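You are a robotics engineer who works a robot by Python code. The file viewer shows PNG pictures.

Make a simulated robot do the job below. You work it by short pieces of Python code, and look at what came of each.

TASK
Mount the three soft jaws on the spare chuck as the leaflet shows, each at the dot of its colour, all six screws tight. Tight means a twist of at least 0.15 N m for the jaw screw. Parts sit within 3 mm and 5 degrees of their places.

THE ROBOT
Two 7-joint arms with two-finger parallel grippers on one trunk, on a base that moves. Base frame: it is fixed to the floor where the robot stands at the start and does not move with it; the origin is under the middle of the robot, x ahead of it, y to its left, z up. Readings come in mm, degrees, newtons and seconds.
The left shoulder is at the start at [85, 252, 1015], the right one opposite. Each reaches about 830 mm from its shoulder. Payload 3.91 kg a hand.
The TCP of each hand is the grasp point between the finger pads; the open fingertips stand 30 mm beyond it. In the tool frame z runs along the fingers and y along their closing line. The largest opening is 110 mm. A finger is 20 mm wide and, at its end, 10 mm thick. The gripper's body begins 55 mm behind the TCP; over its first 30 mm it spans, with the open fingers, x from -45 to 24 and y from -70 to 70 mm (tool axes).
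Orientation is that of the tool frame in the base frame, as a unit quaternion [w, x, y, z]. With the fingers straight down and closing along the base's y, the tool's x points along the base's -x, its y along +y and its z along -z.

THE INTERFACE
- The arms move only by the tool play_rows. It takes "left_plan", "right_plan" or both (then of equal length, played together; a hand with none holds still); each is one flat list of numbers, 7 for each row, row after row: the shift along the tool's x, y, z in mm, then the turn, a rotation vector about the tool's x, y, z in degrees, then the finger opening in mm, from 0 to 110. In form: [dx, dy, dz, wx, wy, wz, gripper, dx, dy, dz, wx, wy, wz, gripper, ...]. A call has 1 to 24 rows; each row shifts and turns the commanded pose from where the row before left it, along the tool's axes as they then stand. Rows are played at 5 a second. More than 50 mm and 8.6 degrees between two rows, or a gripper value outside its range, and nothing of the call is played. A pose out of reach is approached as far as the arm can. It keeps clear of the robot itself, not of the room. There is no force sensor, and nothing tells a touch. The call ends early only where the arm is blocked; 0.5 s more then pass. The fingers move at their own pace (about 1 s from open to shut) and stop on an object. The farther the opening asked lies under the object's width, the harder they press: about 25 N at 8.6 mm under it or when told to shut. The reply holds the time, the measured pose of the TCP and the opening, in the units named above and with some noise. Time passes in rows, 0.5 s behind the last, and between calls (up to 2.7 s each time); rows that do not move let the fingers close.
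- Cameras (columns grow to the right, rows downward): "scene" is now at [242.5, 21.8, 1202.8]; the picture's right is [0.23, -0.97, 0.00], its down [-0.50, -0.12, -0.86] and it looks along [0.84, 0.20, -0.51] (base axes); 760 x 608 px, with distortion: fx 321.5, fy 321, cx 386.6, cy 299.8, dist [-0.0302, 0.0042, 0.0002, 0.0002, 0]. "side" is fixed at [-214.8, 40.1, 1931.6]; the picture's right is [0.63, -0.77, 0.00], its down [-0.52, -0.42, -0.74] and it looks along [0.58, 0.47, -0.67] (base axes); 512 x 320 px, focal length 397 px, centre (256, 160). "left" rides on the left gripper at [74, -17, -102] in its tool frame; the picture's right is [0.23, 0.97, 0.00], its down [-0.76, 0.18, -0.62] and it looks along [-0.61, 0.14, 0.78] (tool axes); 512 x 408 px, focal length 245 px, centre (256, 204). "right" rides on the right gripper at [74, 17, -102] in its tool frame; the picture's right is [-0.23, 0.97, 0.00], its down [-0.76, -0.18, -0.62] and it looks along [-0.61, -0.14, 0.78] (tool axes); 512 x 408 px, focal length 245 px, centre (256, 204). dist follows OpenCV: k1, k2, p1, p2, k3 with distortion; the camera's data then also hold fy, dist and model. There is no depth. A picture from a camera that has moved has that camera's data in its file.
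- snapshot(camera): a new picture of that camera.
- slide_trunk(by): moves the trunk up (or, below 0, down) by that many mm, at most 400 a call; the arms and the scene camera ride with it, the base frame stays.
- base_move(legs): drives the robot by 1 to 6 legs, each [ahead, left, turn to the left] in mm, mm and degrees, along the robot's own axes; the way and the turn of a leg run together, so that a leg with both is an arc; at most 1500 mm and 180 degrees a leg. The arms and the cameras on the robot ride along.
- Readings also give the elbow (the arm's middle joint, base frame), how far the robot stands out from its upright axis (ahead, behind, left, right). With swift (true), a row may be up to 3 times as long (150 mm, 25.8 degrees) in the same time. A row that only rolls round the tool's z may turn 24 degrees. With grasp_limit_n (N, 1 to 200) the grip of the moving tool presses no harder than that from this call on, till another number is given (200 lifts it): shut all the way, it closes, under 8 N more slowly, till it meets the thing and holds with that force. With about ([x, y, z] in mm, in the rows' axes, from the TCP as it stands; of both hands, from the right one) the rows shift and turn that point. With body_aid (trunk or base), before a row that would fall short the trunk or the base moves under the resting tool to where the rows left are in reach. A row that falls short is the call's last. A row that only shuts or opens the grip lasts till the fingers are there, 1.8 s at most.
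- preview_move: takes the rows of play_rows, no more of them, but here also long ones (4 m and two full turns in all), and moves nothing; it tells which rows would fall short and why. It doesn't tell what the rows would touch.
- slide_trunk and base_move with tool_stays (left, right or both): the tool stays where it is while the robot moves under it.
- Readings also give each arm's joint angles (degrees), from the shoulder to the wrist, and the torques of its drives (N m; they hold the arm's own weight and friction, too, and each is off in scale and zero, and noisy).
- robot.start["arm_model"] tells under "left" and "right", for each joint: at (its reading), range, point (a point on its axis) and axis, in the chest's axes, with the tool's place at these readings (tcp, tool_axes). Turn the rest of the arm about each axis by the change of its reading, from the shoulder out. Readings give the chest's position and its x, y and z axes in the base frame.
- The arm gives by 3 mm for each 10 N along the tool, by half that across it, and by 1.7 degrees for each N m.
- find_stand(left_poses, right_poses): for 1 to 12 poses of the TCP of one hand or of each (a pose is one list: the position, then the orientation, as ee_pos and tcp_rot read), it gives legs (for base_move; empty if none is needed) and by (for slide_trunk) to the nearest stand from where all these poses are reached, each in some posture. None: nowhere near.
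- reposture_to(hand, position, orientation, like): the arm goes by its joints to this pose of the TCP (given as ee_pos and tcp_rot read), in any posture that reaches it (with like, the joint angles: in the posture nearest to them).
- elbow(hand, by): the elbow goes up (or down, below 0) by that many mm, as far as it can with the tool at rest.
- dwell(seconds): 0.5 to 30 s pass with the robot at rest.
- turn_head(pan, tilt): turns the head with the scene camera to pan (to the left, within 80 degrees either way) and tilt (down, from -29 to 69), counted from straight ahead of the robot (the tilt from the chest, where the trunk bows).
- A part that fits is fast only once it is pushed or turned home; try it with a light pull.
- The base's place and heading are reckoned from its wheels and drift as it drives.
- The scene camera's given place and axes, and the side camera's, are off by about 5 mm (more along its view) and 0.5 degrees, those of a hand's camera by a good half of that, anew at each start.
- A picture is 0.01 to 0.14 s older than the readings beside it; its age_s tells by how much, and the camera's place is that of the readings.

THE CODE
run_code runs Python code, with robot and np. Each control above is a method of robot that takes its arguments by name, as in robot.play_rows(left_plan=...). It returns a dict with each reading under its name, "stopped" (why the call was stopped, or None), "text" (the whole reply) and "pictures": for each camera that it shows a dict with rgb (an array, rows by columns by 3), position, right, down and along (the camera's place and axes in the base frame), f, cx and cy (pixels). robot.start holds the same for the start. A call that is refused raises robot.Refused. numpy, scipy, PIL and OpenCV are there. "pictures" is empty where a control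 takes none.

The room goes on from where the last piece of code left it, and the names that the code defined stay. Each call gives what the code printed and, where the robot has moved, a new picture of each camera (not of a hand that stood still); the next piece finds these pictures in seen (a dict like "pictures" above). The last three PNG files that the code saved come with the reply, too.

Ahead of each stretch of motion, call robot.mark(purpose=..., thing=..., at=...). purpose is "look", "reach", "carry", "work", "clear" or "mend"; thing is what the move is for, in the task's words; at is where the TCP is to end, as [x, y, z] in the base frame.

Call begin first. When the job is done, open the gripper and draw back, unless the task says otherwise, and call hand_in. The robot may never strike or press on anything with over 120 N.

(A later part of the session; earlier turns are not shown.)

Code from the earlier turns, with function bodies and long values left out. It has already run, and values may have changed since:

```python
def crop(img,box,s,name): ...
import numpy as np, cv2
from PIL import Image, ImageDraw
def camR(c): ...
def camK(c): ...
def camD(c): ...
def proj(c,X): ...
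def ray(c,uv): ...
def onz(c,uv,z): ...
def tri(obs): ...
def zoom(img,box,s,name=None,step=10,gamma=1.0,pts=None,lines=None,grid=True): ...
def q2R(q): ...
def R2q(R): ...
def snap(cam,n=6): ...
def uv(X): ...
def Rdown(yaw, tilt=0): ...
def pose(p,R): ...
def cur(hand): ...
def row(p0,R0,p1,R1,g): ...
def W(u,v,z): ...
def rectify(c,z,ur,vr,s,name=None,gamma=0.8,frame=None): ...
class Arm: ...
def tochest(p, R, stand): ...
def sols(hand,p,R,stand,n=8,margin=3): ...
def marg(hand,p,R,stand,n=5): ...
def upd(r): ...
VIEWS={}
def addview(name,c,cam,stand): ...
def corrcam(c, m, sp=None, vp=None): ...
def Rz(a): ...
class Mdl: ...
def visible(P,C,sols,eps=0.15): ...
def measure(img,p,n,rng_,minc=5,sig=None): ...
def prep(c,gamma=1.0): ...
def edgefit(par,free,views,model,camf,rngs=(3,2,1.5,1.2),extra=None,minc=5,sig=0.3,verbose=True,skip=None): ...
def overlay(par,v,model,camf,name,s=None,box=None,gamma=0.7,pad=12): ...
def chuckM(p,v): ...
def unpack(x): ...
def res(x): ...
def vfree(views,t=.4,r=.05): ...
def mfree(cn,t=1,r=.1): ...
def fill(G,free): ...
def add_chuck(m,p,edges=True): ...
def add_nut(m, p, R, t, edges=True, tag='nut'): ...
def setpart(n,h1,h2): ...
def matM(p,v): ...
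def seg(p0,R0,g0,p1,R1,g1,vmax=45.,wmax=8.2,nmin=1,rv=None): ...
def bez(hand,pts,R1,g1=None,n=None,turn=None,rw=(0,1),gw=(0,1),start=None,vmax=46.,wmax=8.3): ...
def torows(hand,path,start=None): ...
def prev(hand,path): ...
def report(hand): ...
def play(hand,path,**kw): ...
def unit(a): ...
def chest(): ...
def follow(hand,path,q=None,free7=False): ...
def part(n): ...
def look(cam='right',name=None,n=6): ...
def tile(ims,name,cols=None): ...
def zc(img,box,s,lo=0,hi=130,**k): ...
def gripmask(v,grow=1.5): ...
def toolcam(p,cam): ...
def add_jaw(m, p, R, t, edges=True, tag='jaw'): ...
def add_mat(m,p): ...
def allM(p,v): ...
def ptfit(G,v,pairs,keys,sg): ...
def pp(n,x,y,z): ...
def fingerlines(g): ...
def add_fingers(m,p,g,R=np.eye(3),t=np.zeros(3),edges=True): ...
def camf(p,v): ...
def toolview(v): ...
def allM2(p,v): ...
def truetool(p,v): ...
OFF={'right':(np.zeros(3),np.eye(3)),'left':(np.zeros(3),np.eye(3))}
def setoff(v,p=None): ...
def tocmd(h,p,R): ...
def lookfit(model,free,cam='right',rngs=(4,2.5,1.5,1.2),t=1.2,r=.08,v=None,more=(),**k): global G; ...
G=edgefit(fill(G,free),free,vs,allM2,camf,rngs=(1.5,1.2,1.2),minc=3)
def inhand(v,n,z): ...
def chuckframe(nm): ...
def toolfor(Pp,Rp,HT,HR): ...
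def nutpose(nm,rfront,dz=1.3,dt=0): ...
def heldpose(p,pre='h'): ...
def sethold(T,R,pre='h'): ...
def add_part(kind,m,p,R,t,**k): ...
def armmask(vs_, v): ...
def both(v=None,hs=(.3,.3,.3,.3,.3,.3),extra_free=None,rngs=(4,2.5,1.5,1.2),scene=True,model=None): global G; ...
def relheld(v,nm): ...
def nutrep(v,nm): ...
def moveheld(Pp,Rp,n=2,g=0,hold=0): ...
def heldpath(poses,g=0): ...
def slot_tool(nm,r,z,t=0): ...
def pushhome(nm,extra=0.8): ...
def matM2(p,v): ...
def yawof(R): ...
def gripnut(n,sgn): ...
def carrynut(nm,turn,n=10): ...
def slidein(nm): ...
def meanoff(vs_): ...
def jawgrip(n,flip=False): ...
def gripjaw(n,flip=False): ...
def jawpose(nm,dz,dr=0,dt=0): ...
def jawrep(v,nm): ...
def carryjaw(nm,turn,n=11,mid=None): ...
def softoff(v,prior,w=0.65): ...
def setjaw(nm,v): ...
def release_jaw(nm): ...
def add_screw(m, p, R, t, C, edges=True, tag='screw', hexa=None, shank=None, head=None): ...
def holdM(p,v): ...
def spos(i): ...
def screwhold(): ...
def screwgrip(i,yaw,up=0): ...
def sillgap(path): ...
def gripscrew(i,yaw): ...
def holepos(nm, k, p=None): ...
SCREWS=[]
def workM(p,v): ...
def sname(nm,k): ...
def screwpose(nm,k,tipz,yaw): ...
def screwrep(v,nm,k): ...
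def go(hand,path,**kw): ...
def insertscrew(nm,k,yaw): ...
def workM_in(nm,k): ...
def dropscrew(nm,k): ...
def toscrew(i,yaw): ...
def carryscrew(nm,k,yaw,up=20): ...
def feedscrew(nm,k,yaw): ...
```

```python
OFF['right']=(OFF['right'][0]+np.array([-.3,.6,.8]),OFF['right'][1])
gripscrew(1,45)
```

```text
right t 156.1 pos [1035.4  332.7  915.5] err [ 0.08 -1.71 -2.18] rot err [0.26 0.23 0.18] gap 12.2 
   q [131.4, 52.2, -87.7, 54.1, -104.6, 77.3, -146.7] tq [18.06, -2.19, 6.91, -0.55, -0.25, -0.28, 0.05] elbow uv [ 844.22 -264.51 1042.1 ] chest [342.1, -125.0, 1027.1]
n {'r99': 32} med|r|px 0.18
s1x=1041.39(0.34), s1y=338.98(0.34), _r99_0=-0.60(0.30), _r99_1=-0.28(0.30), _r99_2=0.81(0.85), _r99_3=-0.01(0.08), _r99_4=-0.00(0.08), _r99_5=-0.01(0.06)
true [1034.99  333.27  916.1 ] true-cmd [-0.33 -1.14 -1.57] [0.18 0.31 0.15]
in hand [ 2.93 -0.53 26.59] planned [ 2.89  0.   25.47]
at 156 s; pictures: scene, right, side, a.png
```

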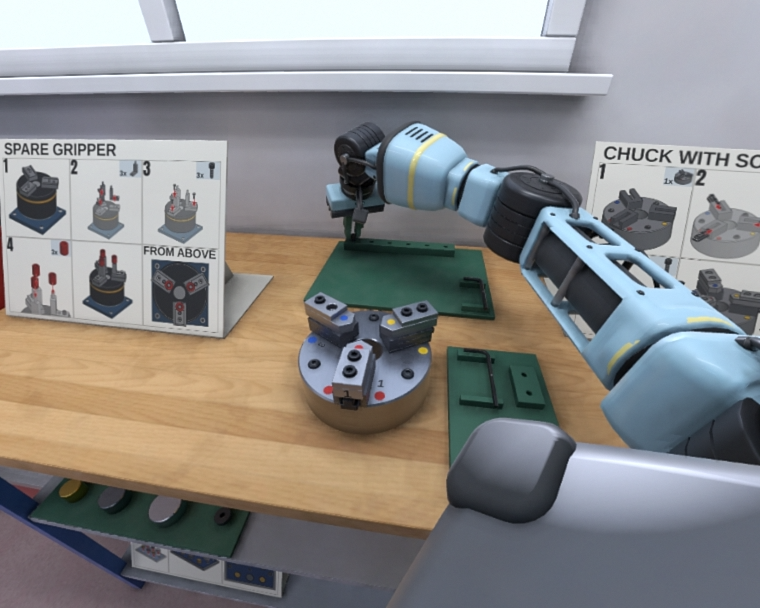

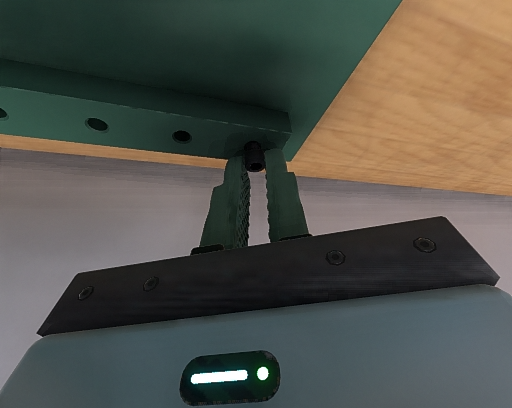

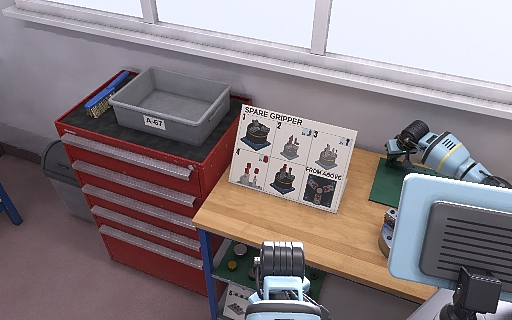

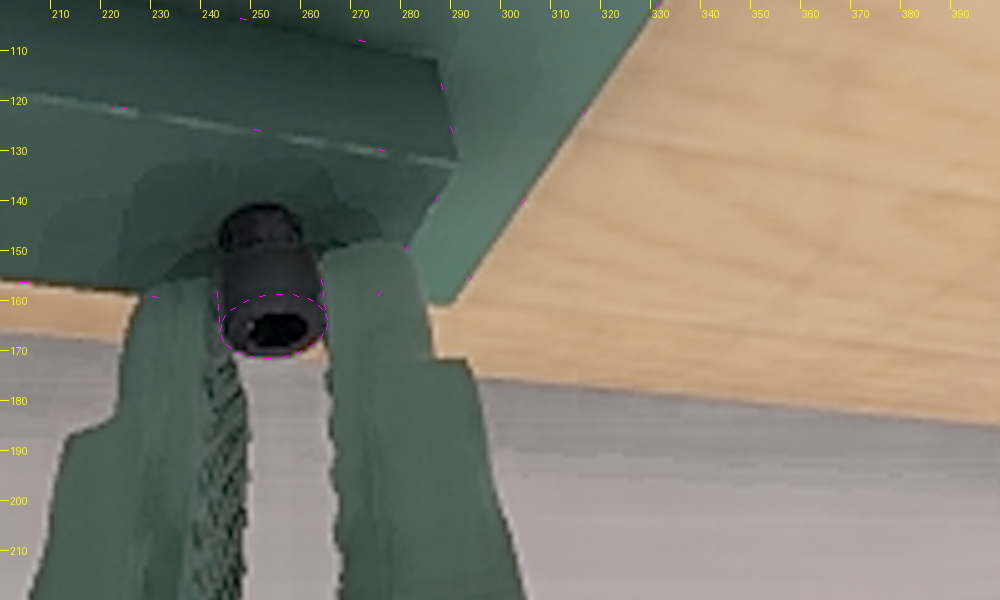

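```python
v=carryscrew('blue',-1,55,22)
```

```text
lowest tip over the chuck 956.9
14 rows: every row is in reach | sill 46.0
right t 159.3 pos [ 716.4  186.3 1014.1] err [-0.23 -3.04 -0.16] rot err [0.06 0.16 0.15] gap 12.2 
   q [146.3, 59.6, -81.0, 125.5, -90.2, 104.0, -95.6] tq [11.78, -2.88, 7.31, -3.1, -0.35, -0.11, 0.02] elbow uv [ 842.04 -320.1  1092.1 ] chest [342.3, -125.0, 1026.9]
n {'r100': 456, 's101': 719} med|r|px 0.18
hx=2.84(0.21), hy=-0.24(0.20), hz=26.49(0.35), hrx=1.14(0.58), hry=0.73(0.60), hrz=-0.00(0.01)
true [ 716.05  186.46 1012.95] true-cmd [-0.58 -2.88 -1.31] [0.05 0.2  0.14]
head-hole [-0.31 -0.47 39.51] tip-hole [-0.18 -1.11  7.57] lean deg [-0.22  1.15]
at 159 s; pictures: scene, right, side, a.png
```

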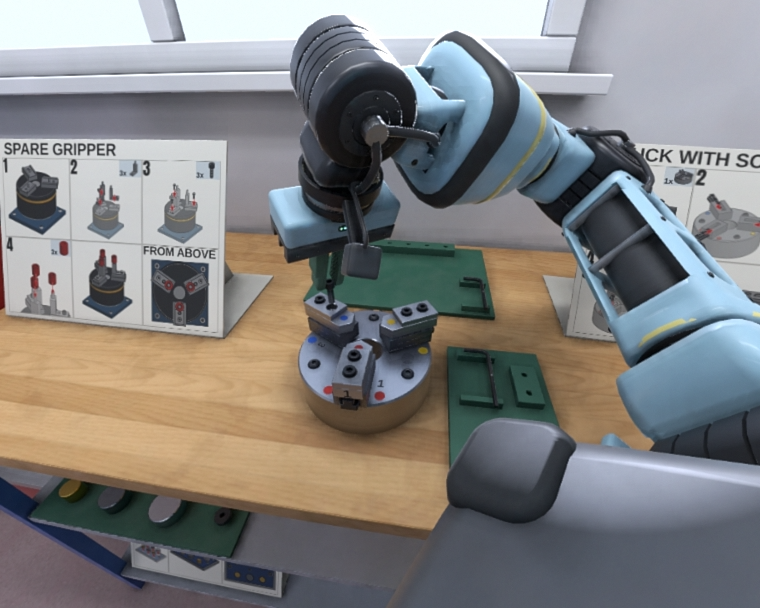

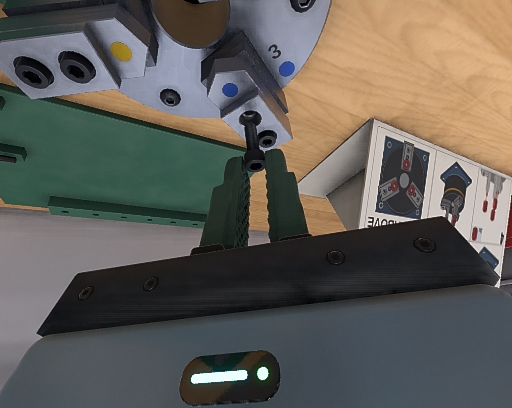

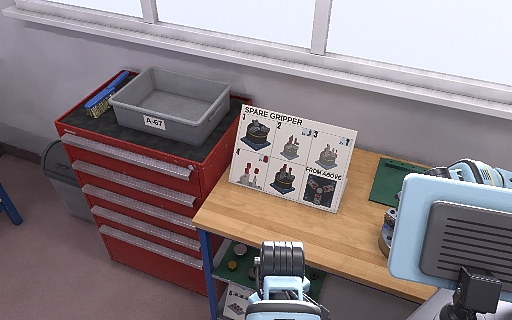

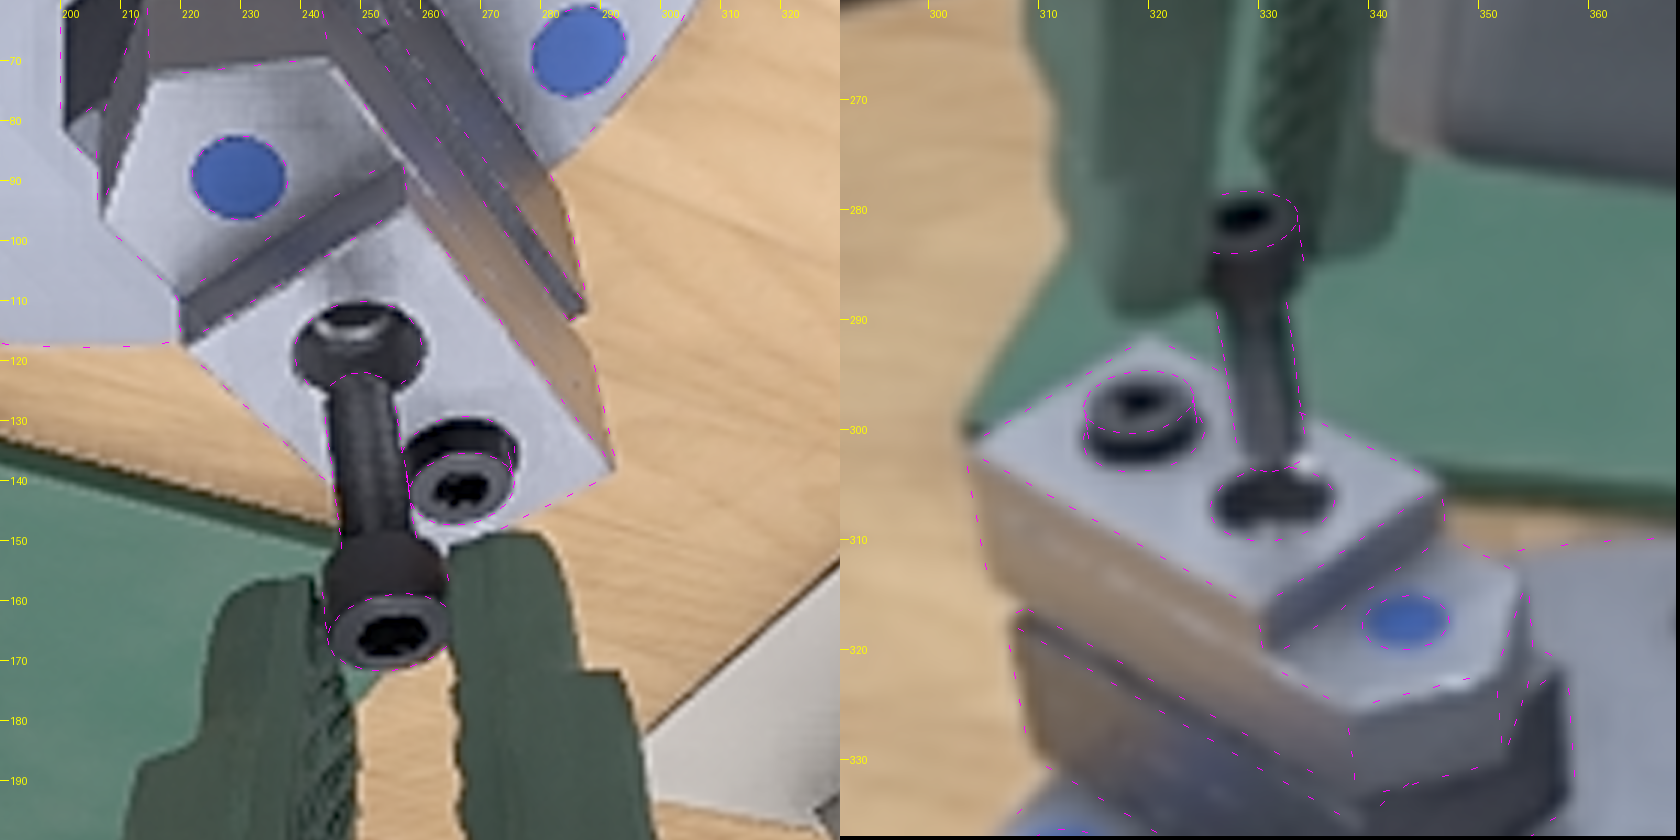

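```python
feedscrew('blue',-1,55)
```

```text
6 rows: every row is in reach | sill 366.0
right t 160.8 pos [717.5 187.1 994.3] err [ 0.42 -2.18 -0.78] rot err [-0.29  0.29  0.19] gap 12.2 
   q [144.0, 61.2, -81.5, 127.8, -92.7, 101.5, -95.2] tq [11.2, -2.22, 7.6, -2.8, -0.54, -0.19, -0.02] elbow uv [ 844.49 -329.39 1078.2 ] chest [342.2, -125.0, 1026.9]
n {'r102': 396} med|r|px 0.21
hx=2.84(0.15), hy=-0.25(0.08), hz=26.48(0.25), hrx=1.16(0.28), hry=0.84(0.83), hrz=-0.00(0.01)
true [717.09 186.73 994.15] true-cmd [ 0.01 -2.54 -0.92] [-0.22  0.41  0.31]
head-hole [ 0.49  0.22 20.79] tip-hole [  0.34   0.01 -11.15] lean deg [0.26 0.37]
3 rows: every row is in reach | sill 368.0
right t 161.6 pos [716.8 186.  983.7] err [ 0.34 -2.91 -0.96] rot err [0.1  0.28 0.45] gap 12.2 
   q [144.3, 61.9, -83.9, 129.4, -94.3, 99.6, -94.2] tq [11.65, -2.03, 7.12, -2.36, -0.47, -0.1, -0.06] elbow uv [ 846.8  -330.39 1081.9 ] chest [342.2, -125.1, 1027.2]
at 162 s; pictures: scene, right, side, a.png
```

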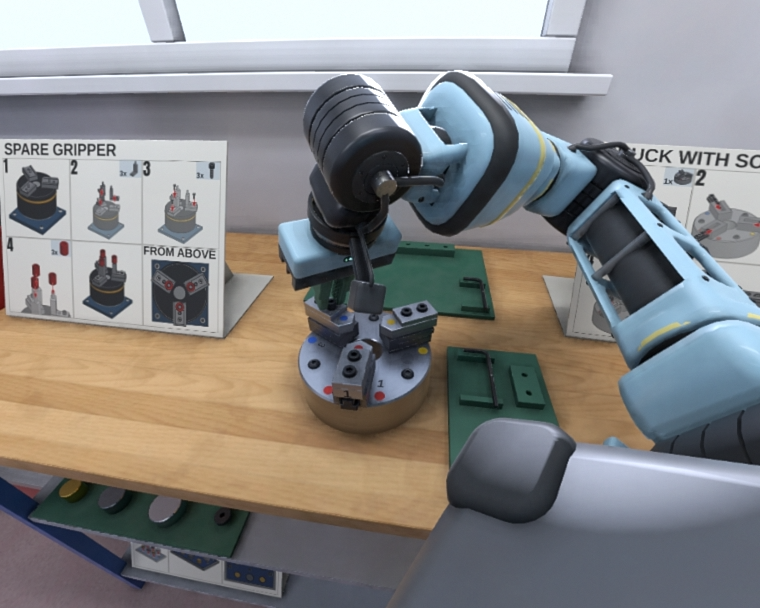

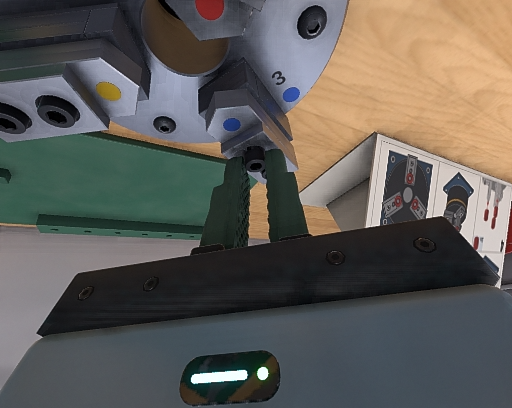

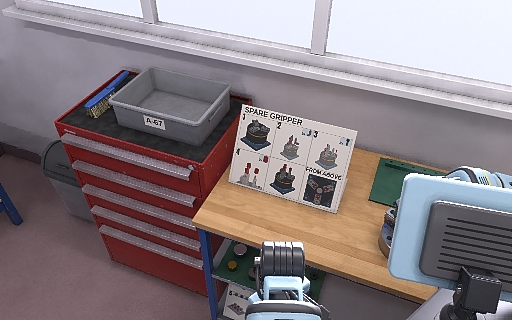

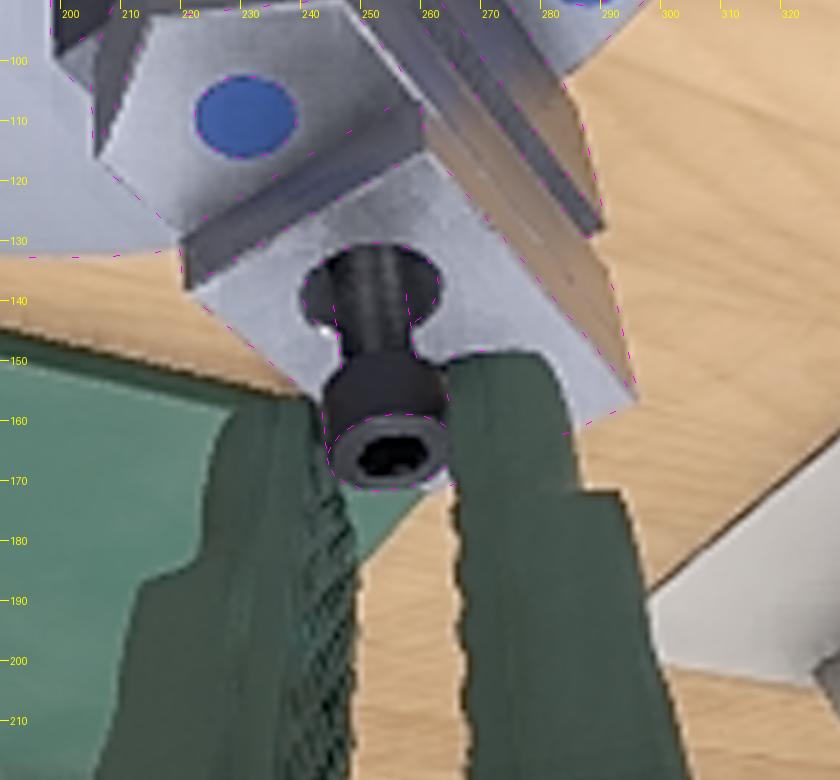

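```python
v=dropscrew('blue',-1)
```

```text
right t 163.2 pos [ 717.8  186.7 1001.8] err [ 1.34 -2.21 -0.86] rot err [ 0.14  0.24 -0.18] gap 24.4 
   q [145.8, 60.9, -82.4, 127.6, -92.2, 101.6, -94.6] tq [10.82, -3.72, 6.87, -3.32, -0.51, -0.05, 0.02] elbow uv [ 841.18 -327.57 1086.5 ] chest [342.2, -125.0, 1027.2]
n {'r103': 435, 's104': 642} med|r|px 0.18
wbi_x=0.02(0.22), wbi_y=0.01(0.23), wbi_z=4.83(0.31), jb_r=65.71(0.09), jb_t=0.26(0.08), jb_a=-0.06(0.14)
true [ 716.1   186.34 1001.38] true-cmd [-0.35 -2.57 -1.28] [0.07 0.43 0.02]
at 163 s; pictures: scene, right, side, b.png
```

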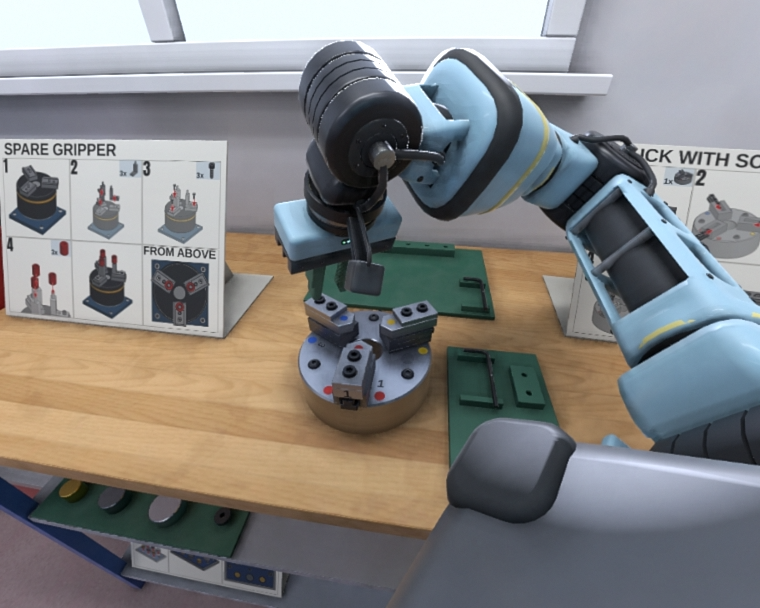

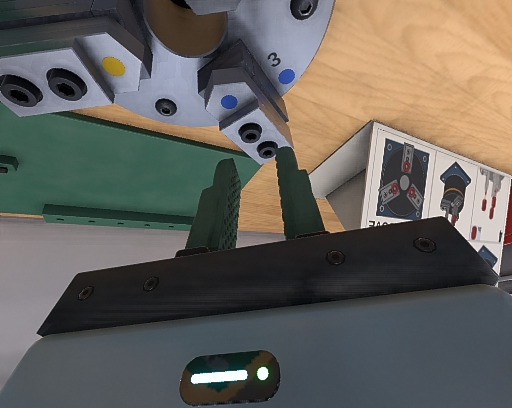

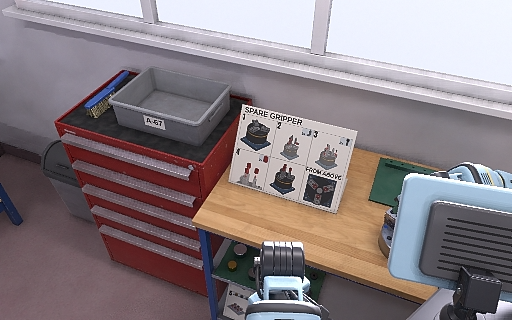

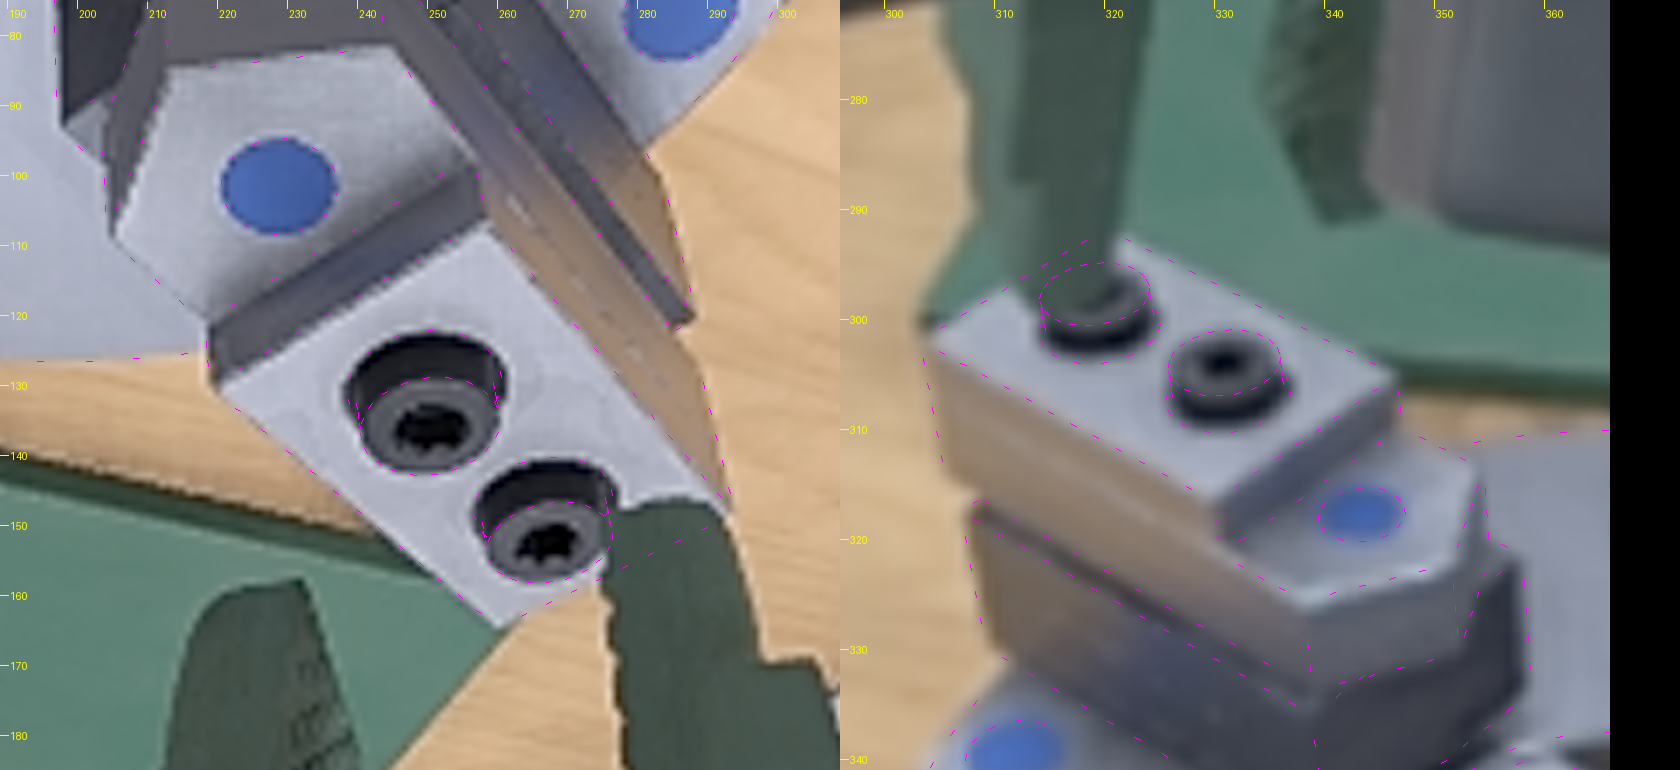

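```python
K0=np.array([960,35,872.])
out=[]
for v,w in VIEWS.items():
    if w.get('tool'): continue
    try:
        c=camf(G,v); u_=proj(c,np.array([[905.6,13.3,872],[994,39,872],[986.3,69.2,872]])); H,Wd=w['c']['rgb'].shape[:2]
        d=np.linalg.norm(np.array(c['position'])-K0); dep=(K0-c['position'])@c['along']
        if dep>0 and (u_>0).all() and (u_[:,0]<Wd).all() and (u_[:,1]<H).all(): out.append((round(d),v,w['cam'],w['stand'],np.round(u_).astype(int).tolist()))
    except Exception as e: print(v,e)
for o in sorted(out)[:30]: print(o)
```

```text
(164, 'r7', 'right', 2, [[4, 27], [129, 197], [174, 188]])
(166, 'r5', 'right', 2, [[9, 28], [131, 195], [175, 186]])
(177, 'r4', 'right', 2, [[31, 26], [139, 183], [180, 174]])
(192, 'r25', 'right', 2, [[458, 235], [497, 111], [430, 126]])
(206, 'r34', 'right', 2, [[59, 227], [183, 238], [182, 207]])
(210, 'r2', 'right', 2, [[17, 77], [116, 200], [152, 193]])
(210, 'r24', 'right', 2, [[436, 212], [460, 97], [404, 111]])
(225, 'r33', 'right', 2, [[78, 205], [190, 214], [189, 185]])
(261, 'r50', 'right', 2, [[3, 220], [109, 282], [133, 272]])
(271, 'r19', 'right', 2, [[325, 214], [408, 233], [430, 211]])
(275, 'r49', 'right', 2, [[29, 197], [121, 259], [143, 249]])
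(276, 'r61', 'right', 2, [[119, 53], [191, 126], [215, 116]])
(277, 'r21', 'right', 2, [[326, 221], [406, 240], [428, 219]])
(298, 'r23', 'right', 2, [[327, 241], [402, 256], [422, 238]])
(302, 'r22', 'right', 2, [[328, 244], [402, 260], [422, 242]])
(310, 'r66', 'right', 2, [[27, 81], [7, 146], [48, 159]])
(313, 'r65', 'right', 2, [[28, 74], [8, 140], [49, 154]])
(313, 'r68', 'right', 2, [[26, 73], [6, 139], [46, 153]])
(320, 'r63', 'right', 2, [[37, 65], [15, 130], [54, 145]])
(326, 'r18', 'right', 2, [[243, 351], [307, 331], [294, 320]])
(337, 'r17', 'right', 2, [[244, 332], [304, 311], [291, 300]])
(342, 'r45', 'right', 2, [[325, 250], [391, 263], [407, 248]])
(347, 'r43', 'right', 2, [[323, 243], [387, 257], [403, 241]])
(358, 'r47', 'right', 2, [[321, 234], [382, 247], [397, 232]])
(409, 'r1', 'right', 2, [[79, 176], [95, 228], [117, 232]])
(444, 'r81', 'right', 2, [[78, 197], [99, 226], [120, 226]])
(446, 'r37', 'right', 2, [[172, 295], [196, 325], [214, 323]])
(447, 'r82', 'right', 2, [[79, 190], [100, 219], [121, 219]])
(450, 'r35', 'right', 2, [[174, 291], [197, 320], [214, 318]])
(454, 'r79', 'right', 2, [[85, 181], [105, 211], [125, 211]])
at 163 s; pictures: none, as the robot has not moved
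```

```python
def keybox(v,pad=22):
    c=camf(G,v); u_=proj(c,np.array([[905.6,13.3,872],[994,39,872],[986.3,69.2,872]])); H,Wd=VIEWS[v]['c']['rgb'].shape[:2]
    lo=np.maximum(u_.min(0)-pad,0); hi=np.minimum(u_.max(0)+pad,[Wd,H]); return np.r_[lo,hi].astype(int)
ims=[zc(VIEWS[v]['c']['rgb'],keybox(v),5,0,120) for v in ['r5','r4']]; tile(ims,'a.png')
ims=[zc(VIEWS[v]['c']['rgb'],keybox(v),6,0,120) for v in ['r25','r24']]; tile(ims,'b.png')
ims=[zc(VIEWS[v]['c']['rgb'],keybox(v,35),7,0,120) for v in ['r34','r33']]; tile(ims,'c.png',1)
```

```text
at 163 s; pictures: a.png, b.png, c.png
```

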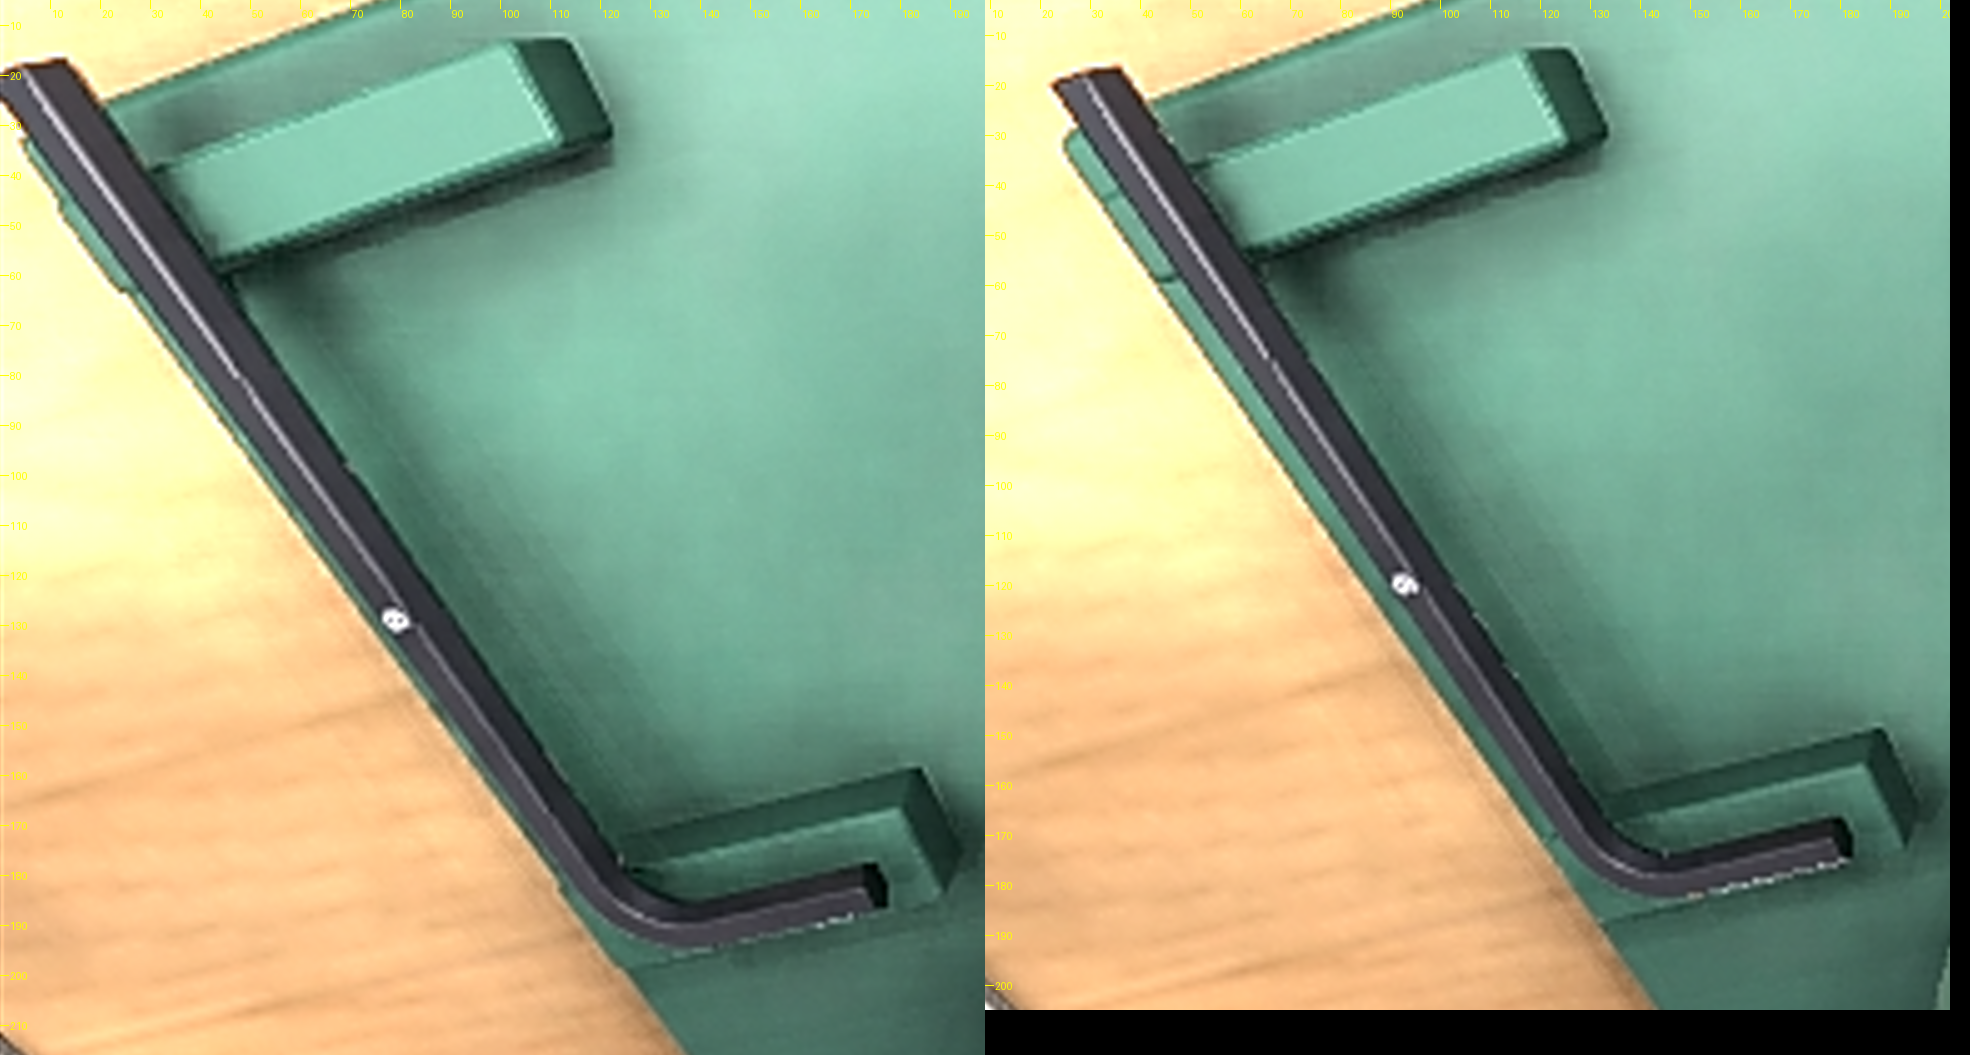

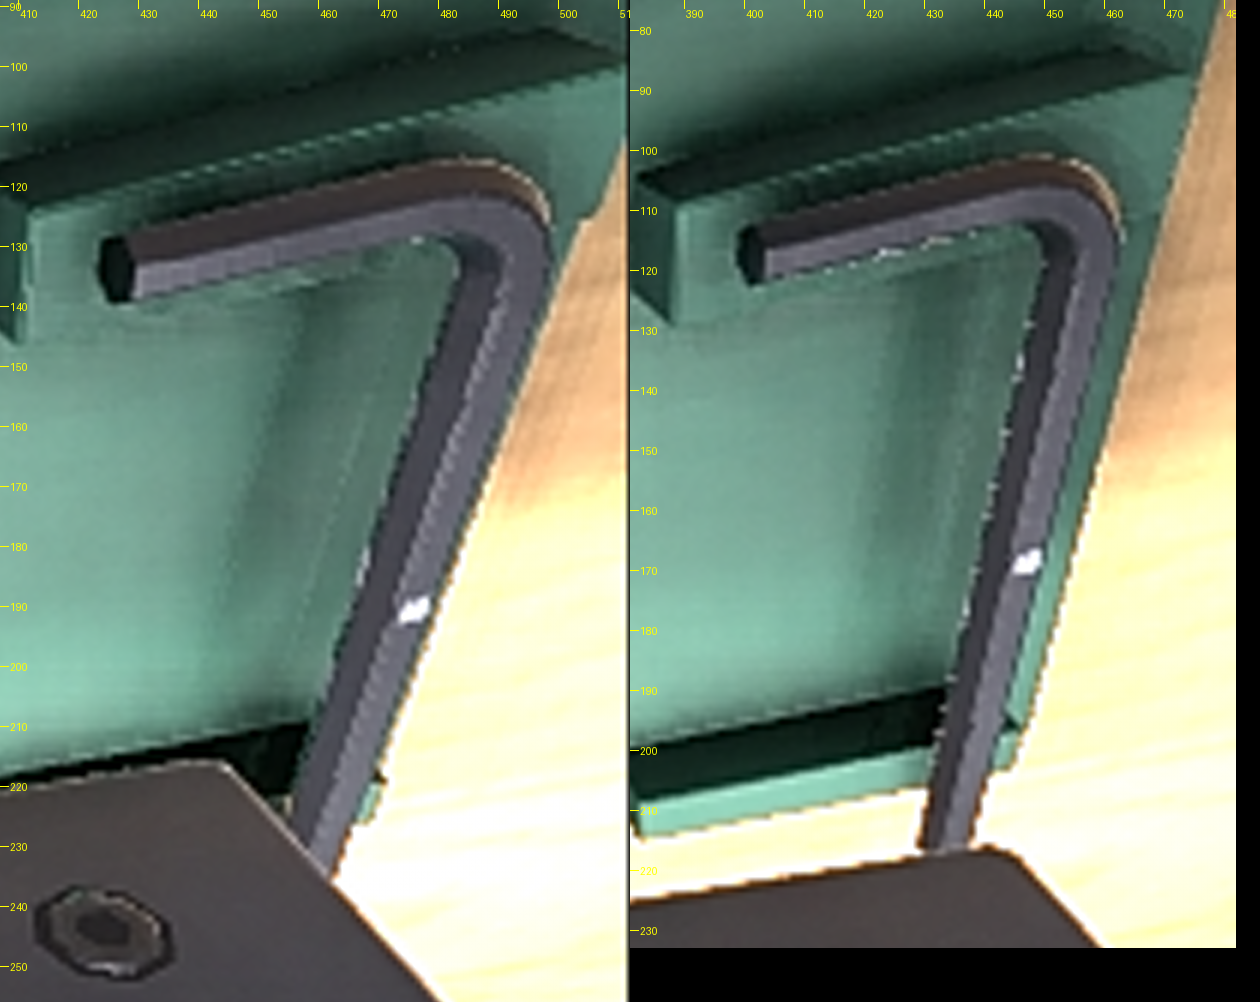

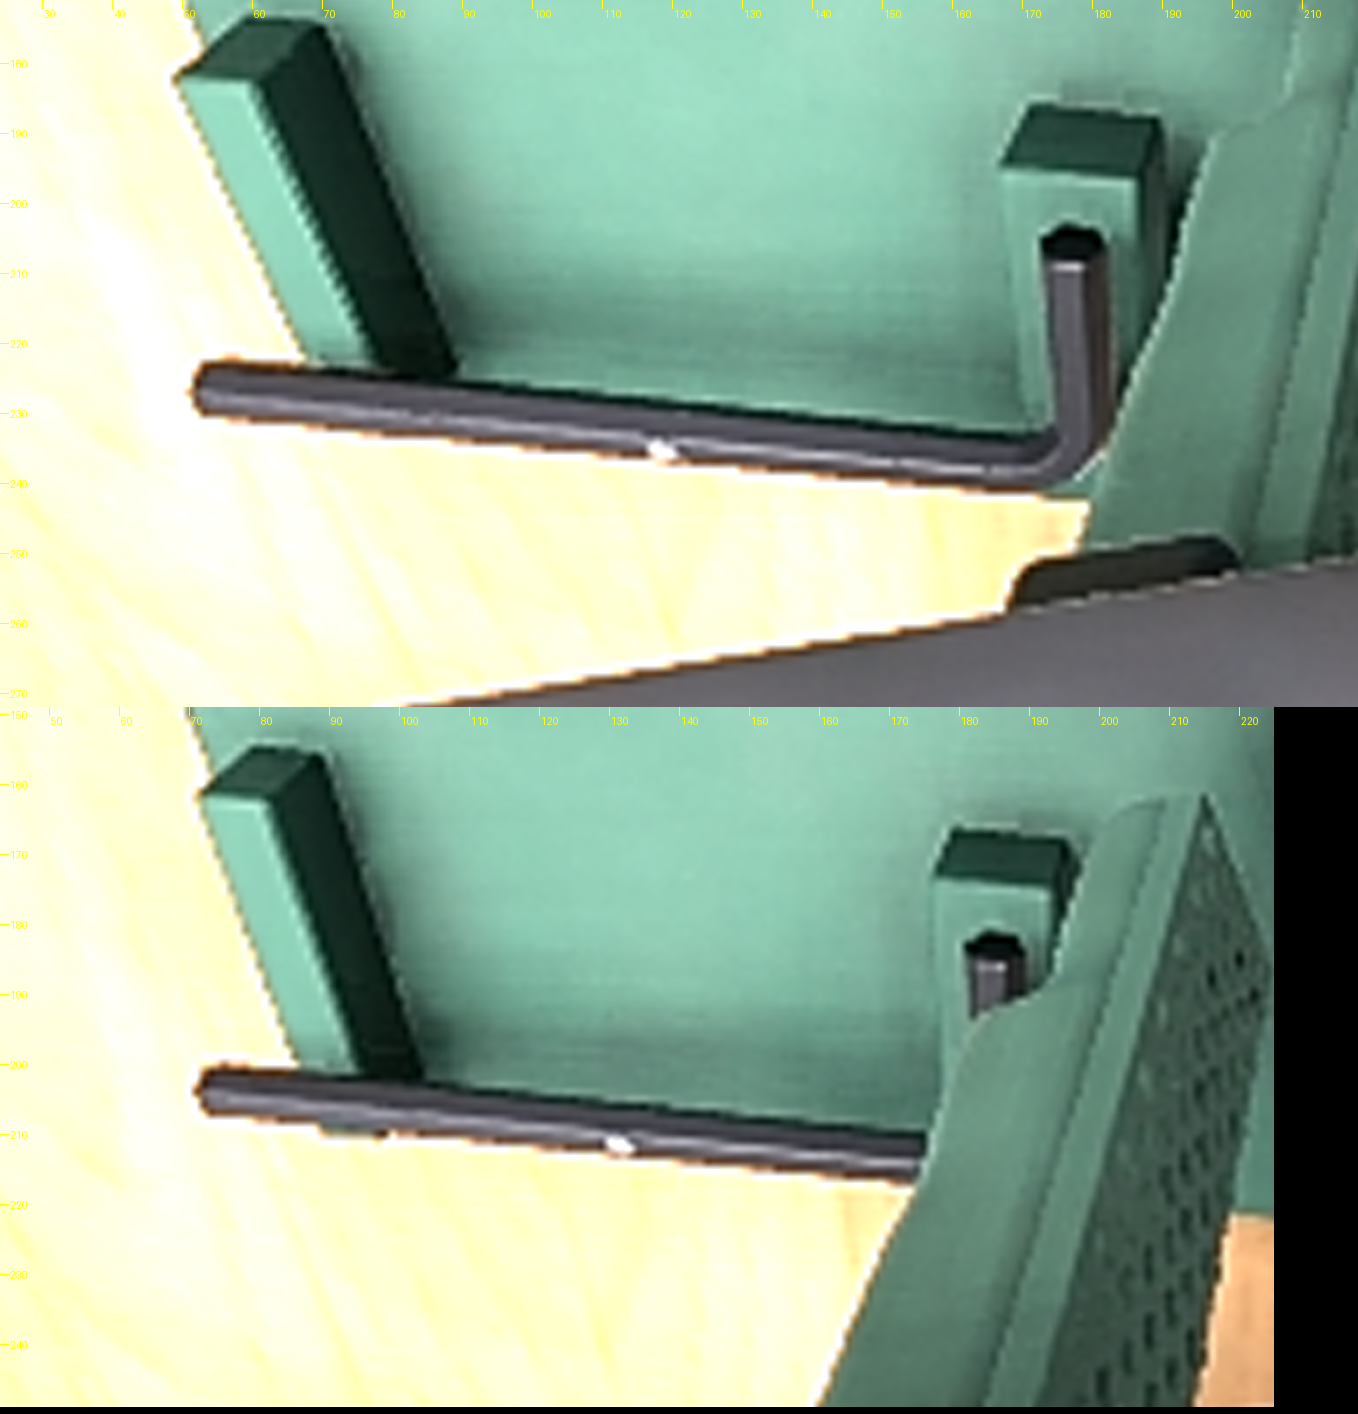

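```python
import cv2
def rect(v,P,half=9,s=20,z=None):
    c=camf(G,v); n=int(2*half*s); xs=(np.arange(n)+.5)/s-half
    X,Y=np.meshgrid(xs,-xs); pts=np.c_[X.ravel()+P[0],Y.ravel()+P[1],np.full(n*n,P[2])]
    u_=proj(c,pts).astype(np.float32).reshape(n,n,2)
    return cv2.remap(np.asarray(VIEWS[v]['c']['rgb'],np.float32),u_[...,0],u_[...,1],cv2.INTER_CUBIC)
def headpos(nm,k):
    pre=sname(nm,k); return holepos(nm,k)+np.array([G[pre+'x'],G[pre+'y'],G[pre+'z']])
v=look('right')
print(v,[ (nm,k,np.round(headpos(nm,k),1)) for nm,k in SCREWS])
print([k for k in VIEWS if k[0]=='r'][-40:])
```

```text
r105 [('yellow', 1, array([764.5,  86. , 952.6])), ('yellow', -1, array([748.6, 101.2, 952.5])), ('red', -1, array([655.2, 125.6, 952.5])), ('red', 1, array([634.1, 119.5, 952.6])), ('blue', 1, array([726.8, 215.2, 953.2])), ('blue', -1, array([721.3, 193.9, 953.1]))]
['r49', 'r50', 'r51', 'r53', 'r55', 'r57', 'r59', 'r60', 'r61', 'r63', 'r65', 'r66', 'r67', 'r68', 'r70', 'r71', 'r72', 'r74', 'r75', 'r77', 'r78', 'r79', 'r81', 'r82', 'r84', 'r85', 'r86', 'r88', 'r89', 'r91', 'r92', 'r93', 'r95', 'r96', 'r98', 'r99', 'r100', 'r102', 'r103', 'r105']
at 163 s; pictures: none, as the robot has not moved
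```

```python
from PIL import ImageDraw
def rim(v,P,half=8,s=18,hi=110,label=None):
    im=Image.fromarray(np.clip(rect(v,P,half,s)*255/hi,0,255).astype(np.uint8)); d=ImageDraw.Draw(im); n=im.width
    d.text((3,3),label or v,fill=(255,255,0)); d.line([n/2-3,n/2,n/2+3,n/2],fill=(255,0,255)); d.line([n/2,n/2-3,n/2,n/2+3],fill=(255,0,255)); return im
ims=[]
for nm,k,vs in [('yellow',1,['r100','r103','r68','r75','r70']),('yellow',-1,['r100','r102','r103','r96','r75']),('red',-1,['r82','r89','r86','r89','r89']),('blue',1,['r96','r100','r103','r103','r103'])]:
    for v in vs: ims.append(rim(v,headpos(nm,k),label='%s %d %s'%(nm,k,v)))
ims[14]=rim('r89',headpos('red',1),label='red 1'); ims[19]=rim('r103',headpos('blue',-1),label='blue -1')
tile(ims,'a.png',5)
im=VIEWS['r103']['c']['rgb']; tile([zc(im,(0,60,100,120),12,0,110),zc(VIEWS['r102']['c']['rgb'],(0,60,100,120),12,0,110)],'b.png',1)
```

```text
at 163 s; pictures: a.png, b.png
```

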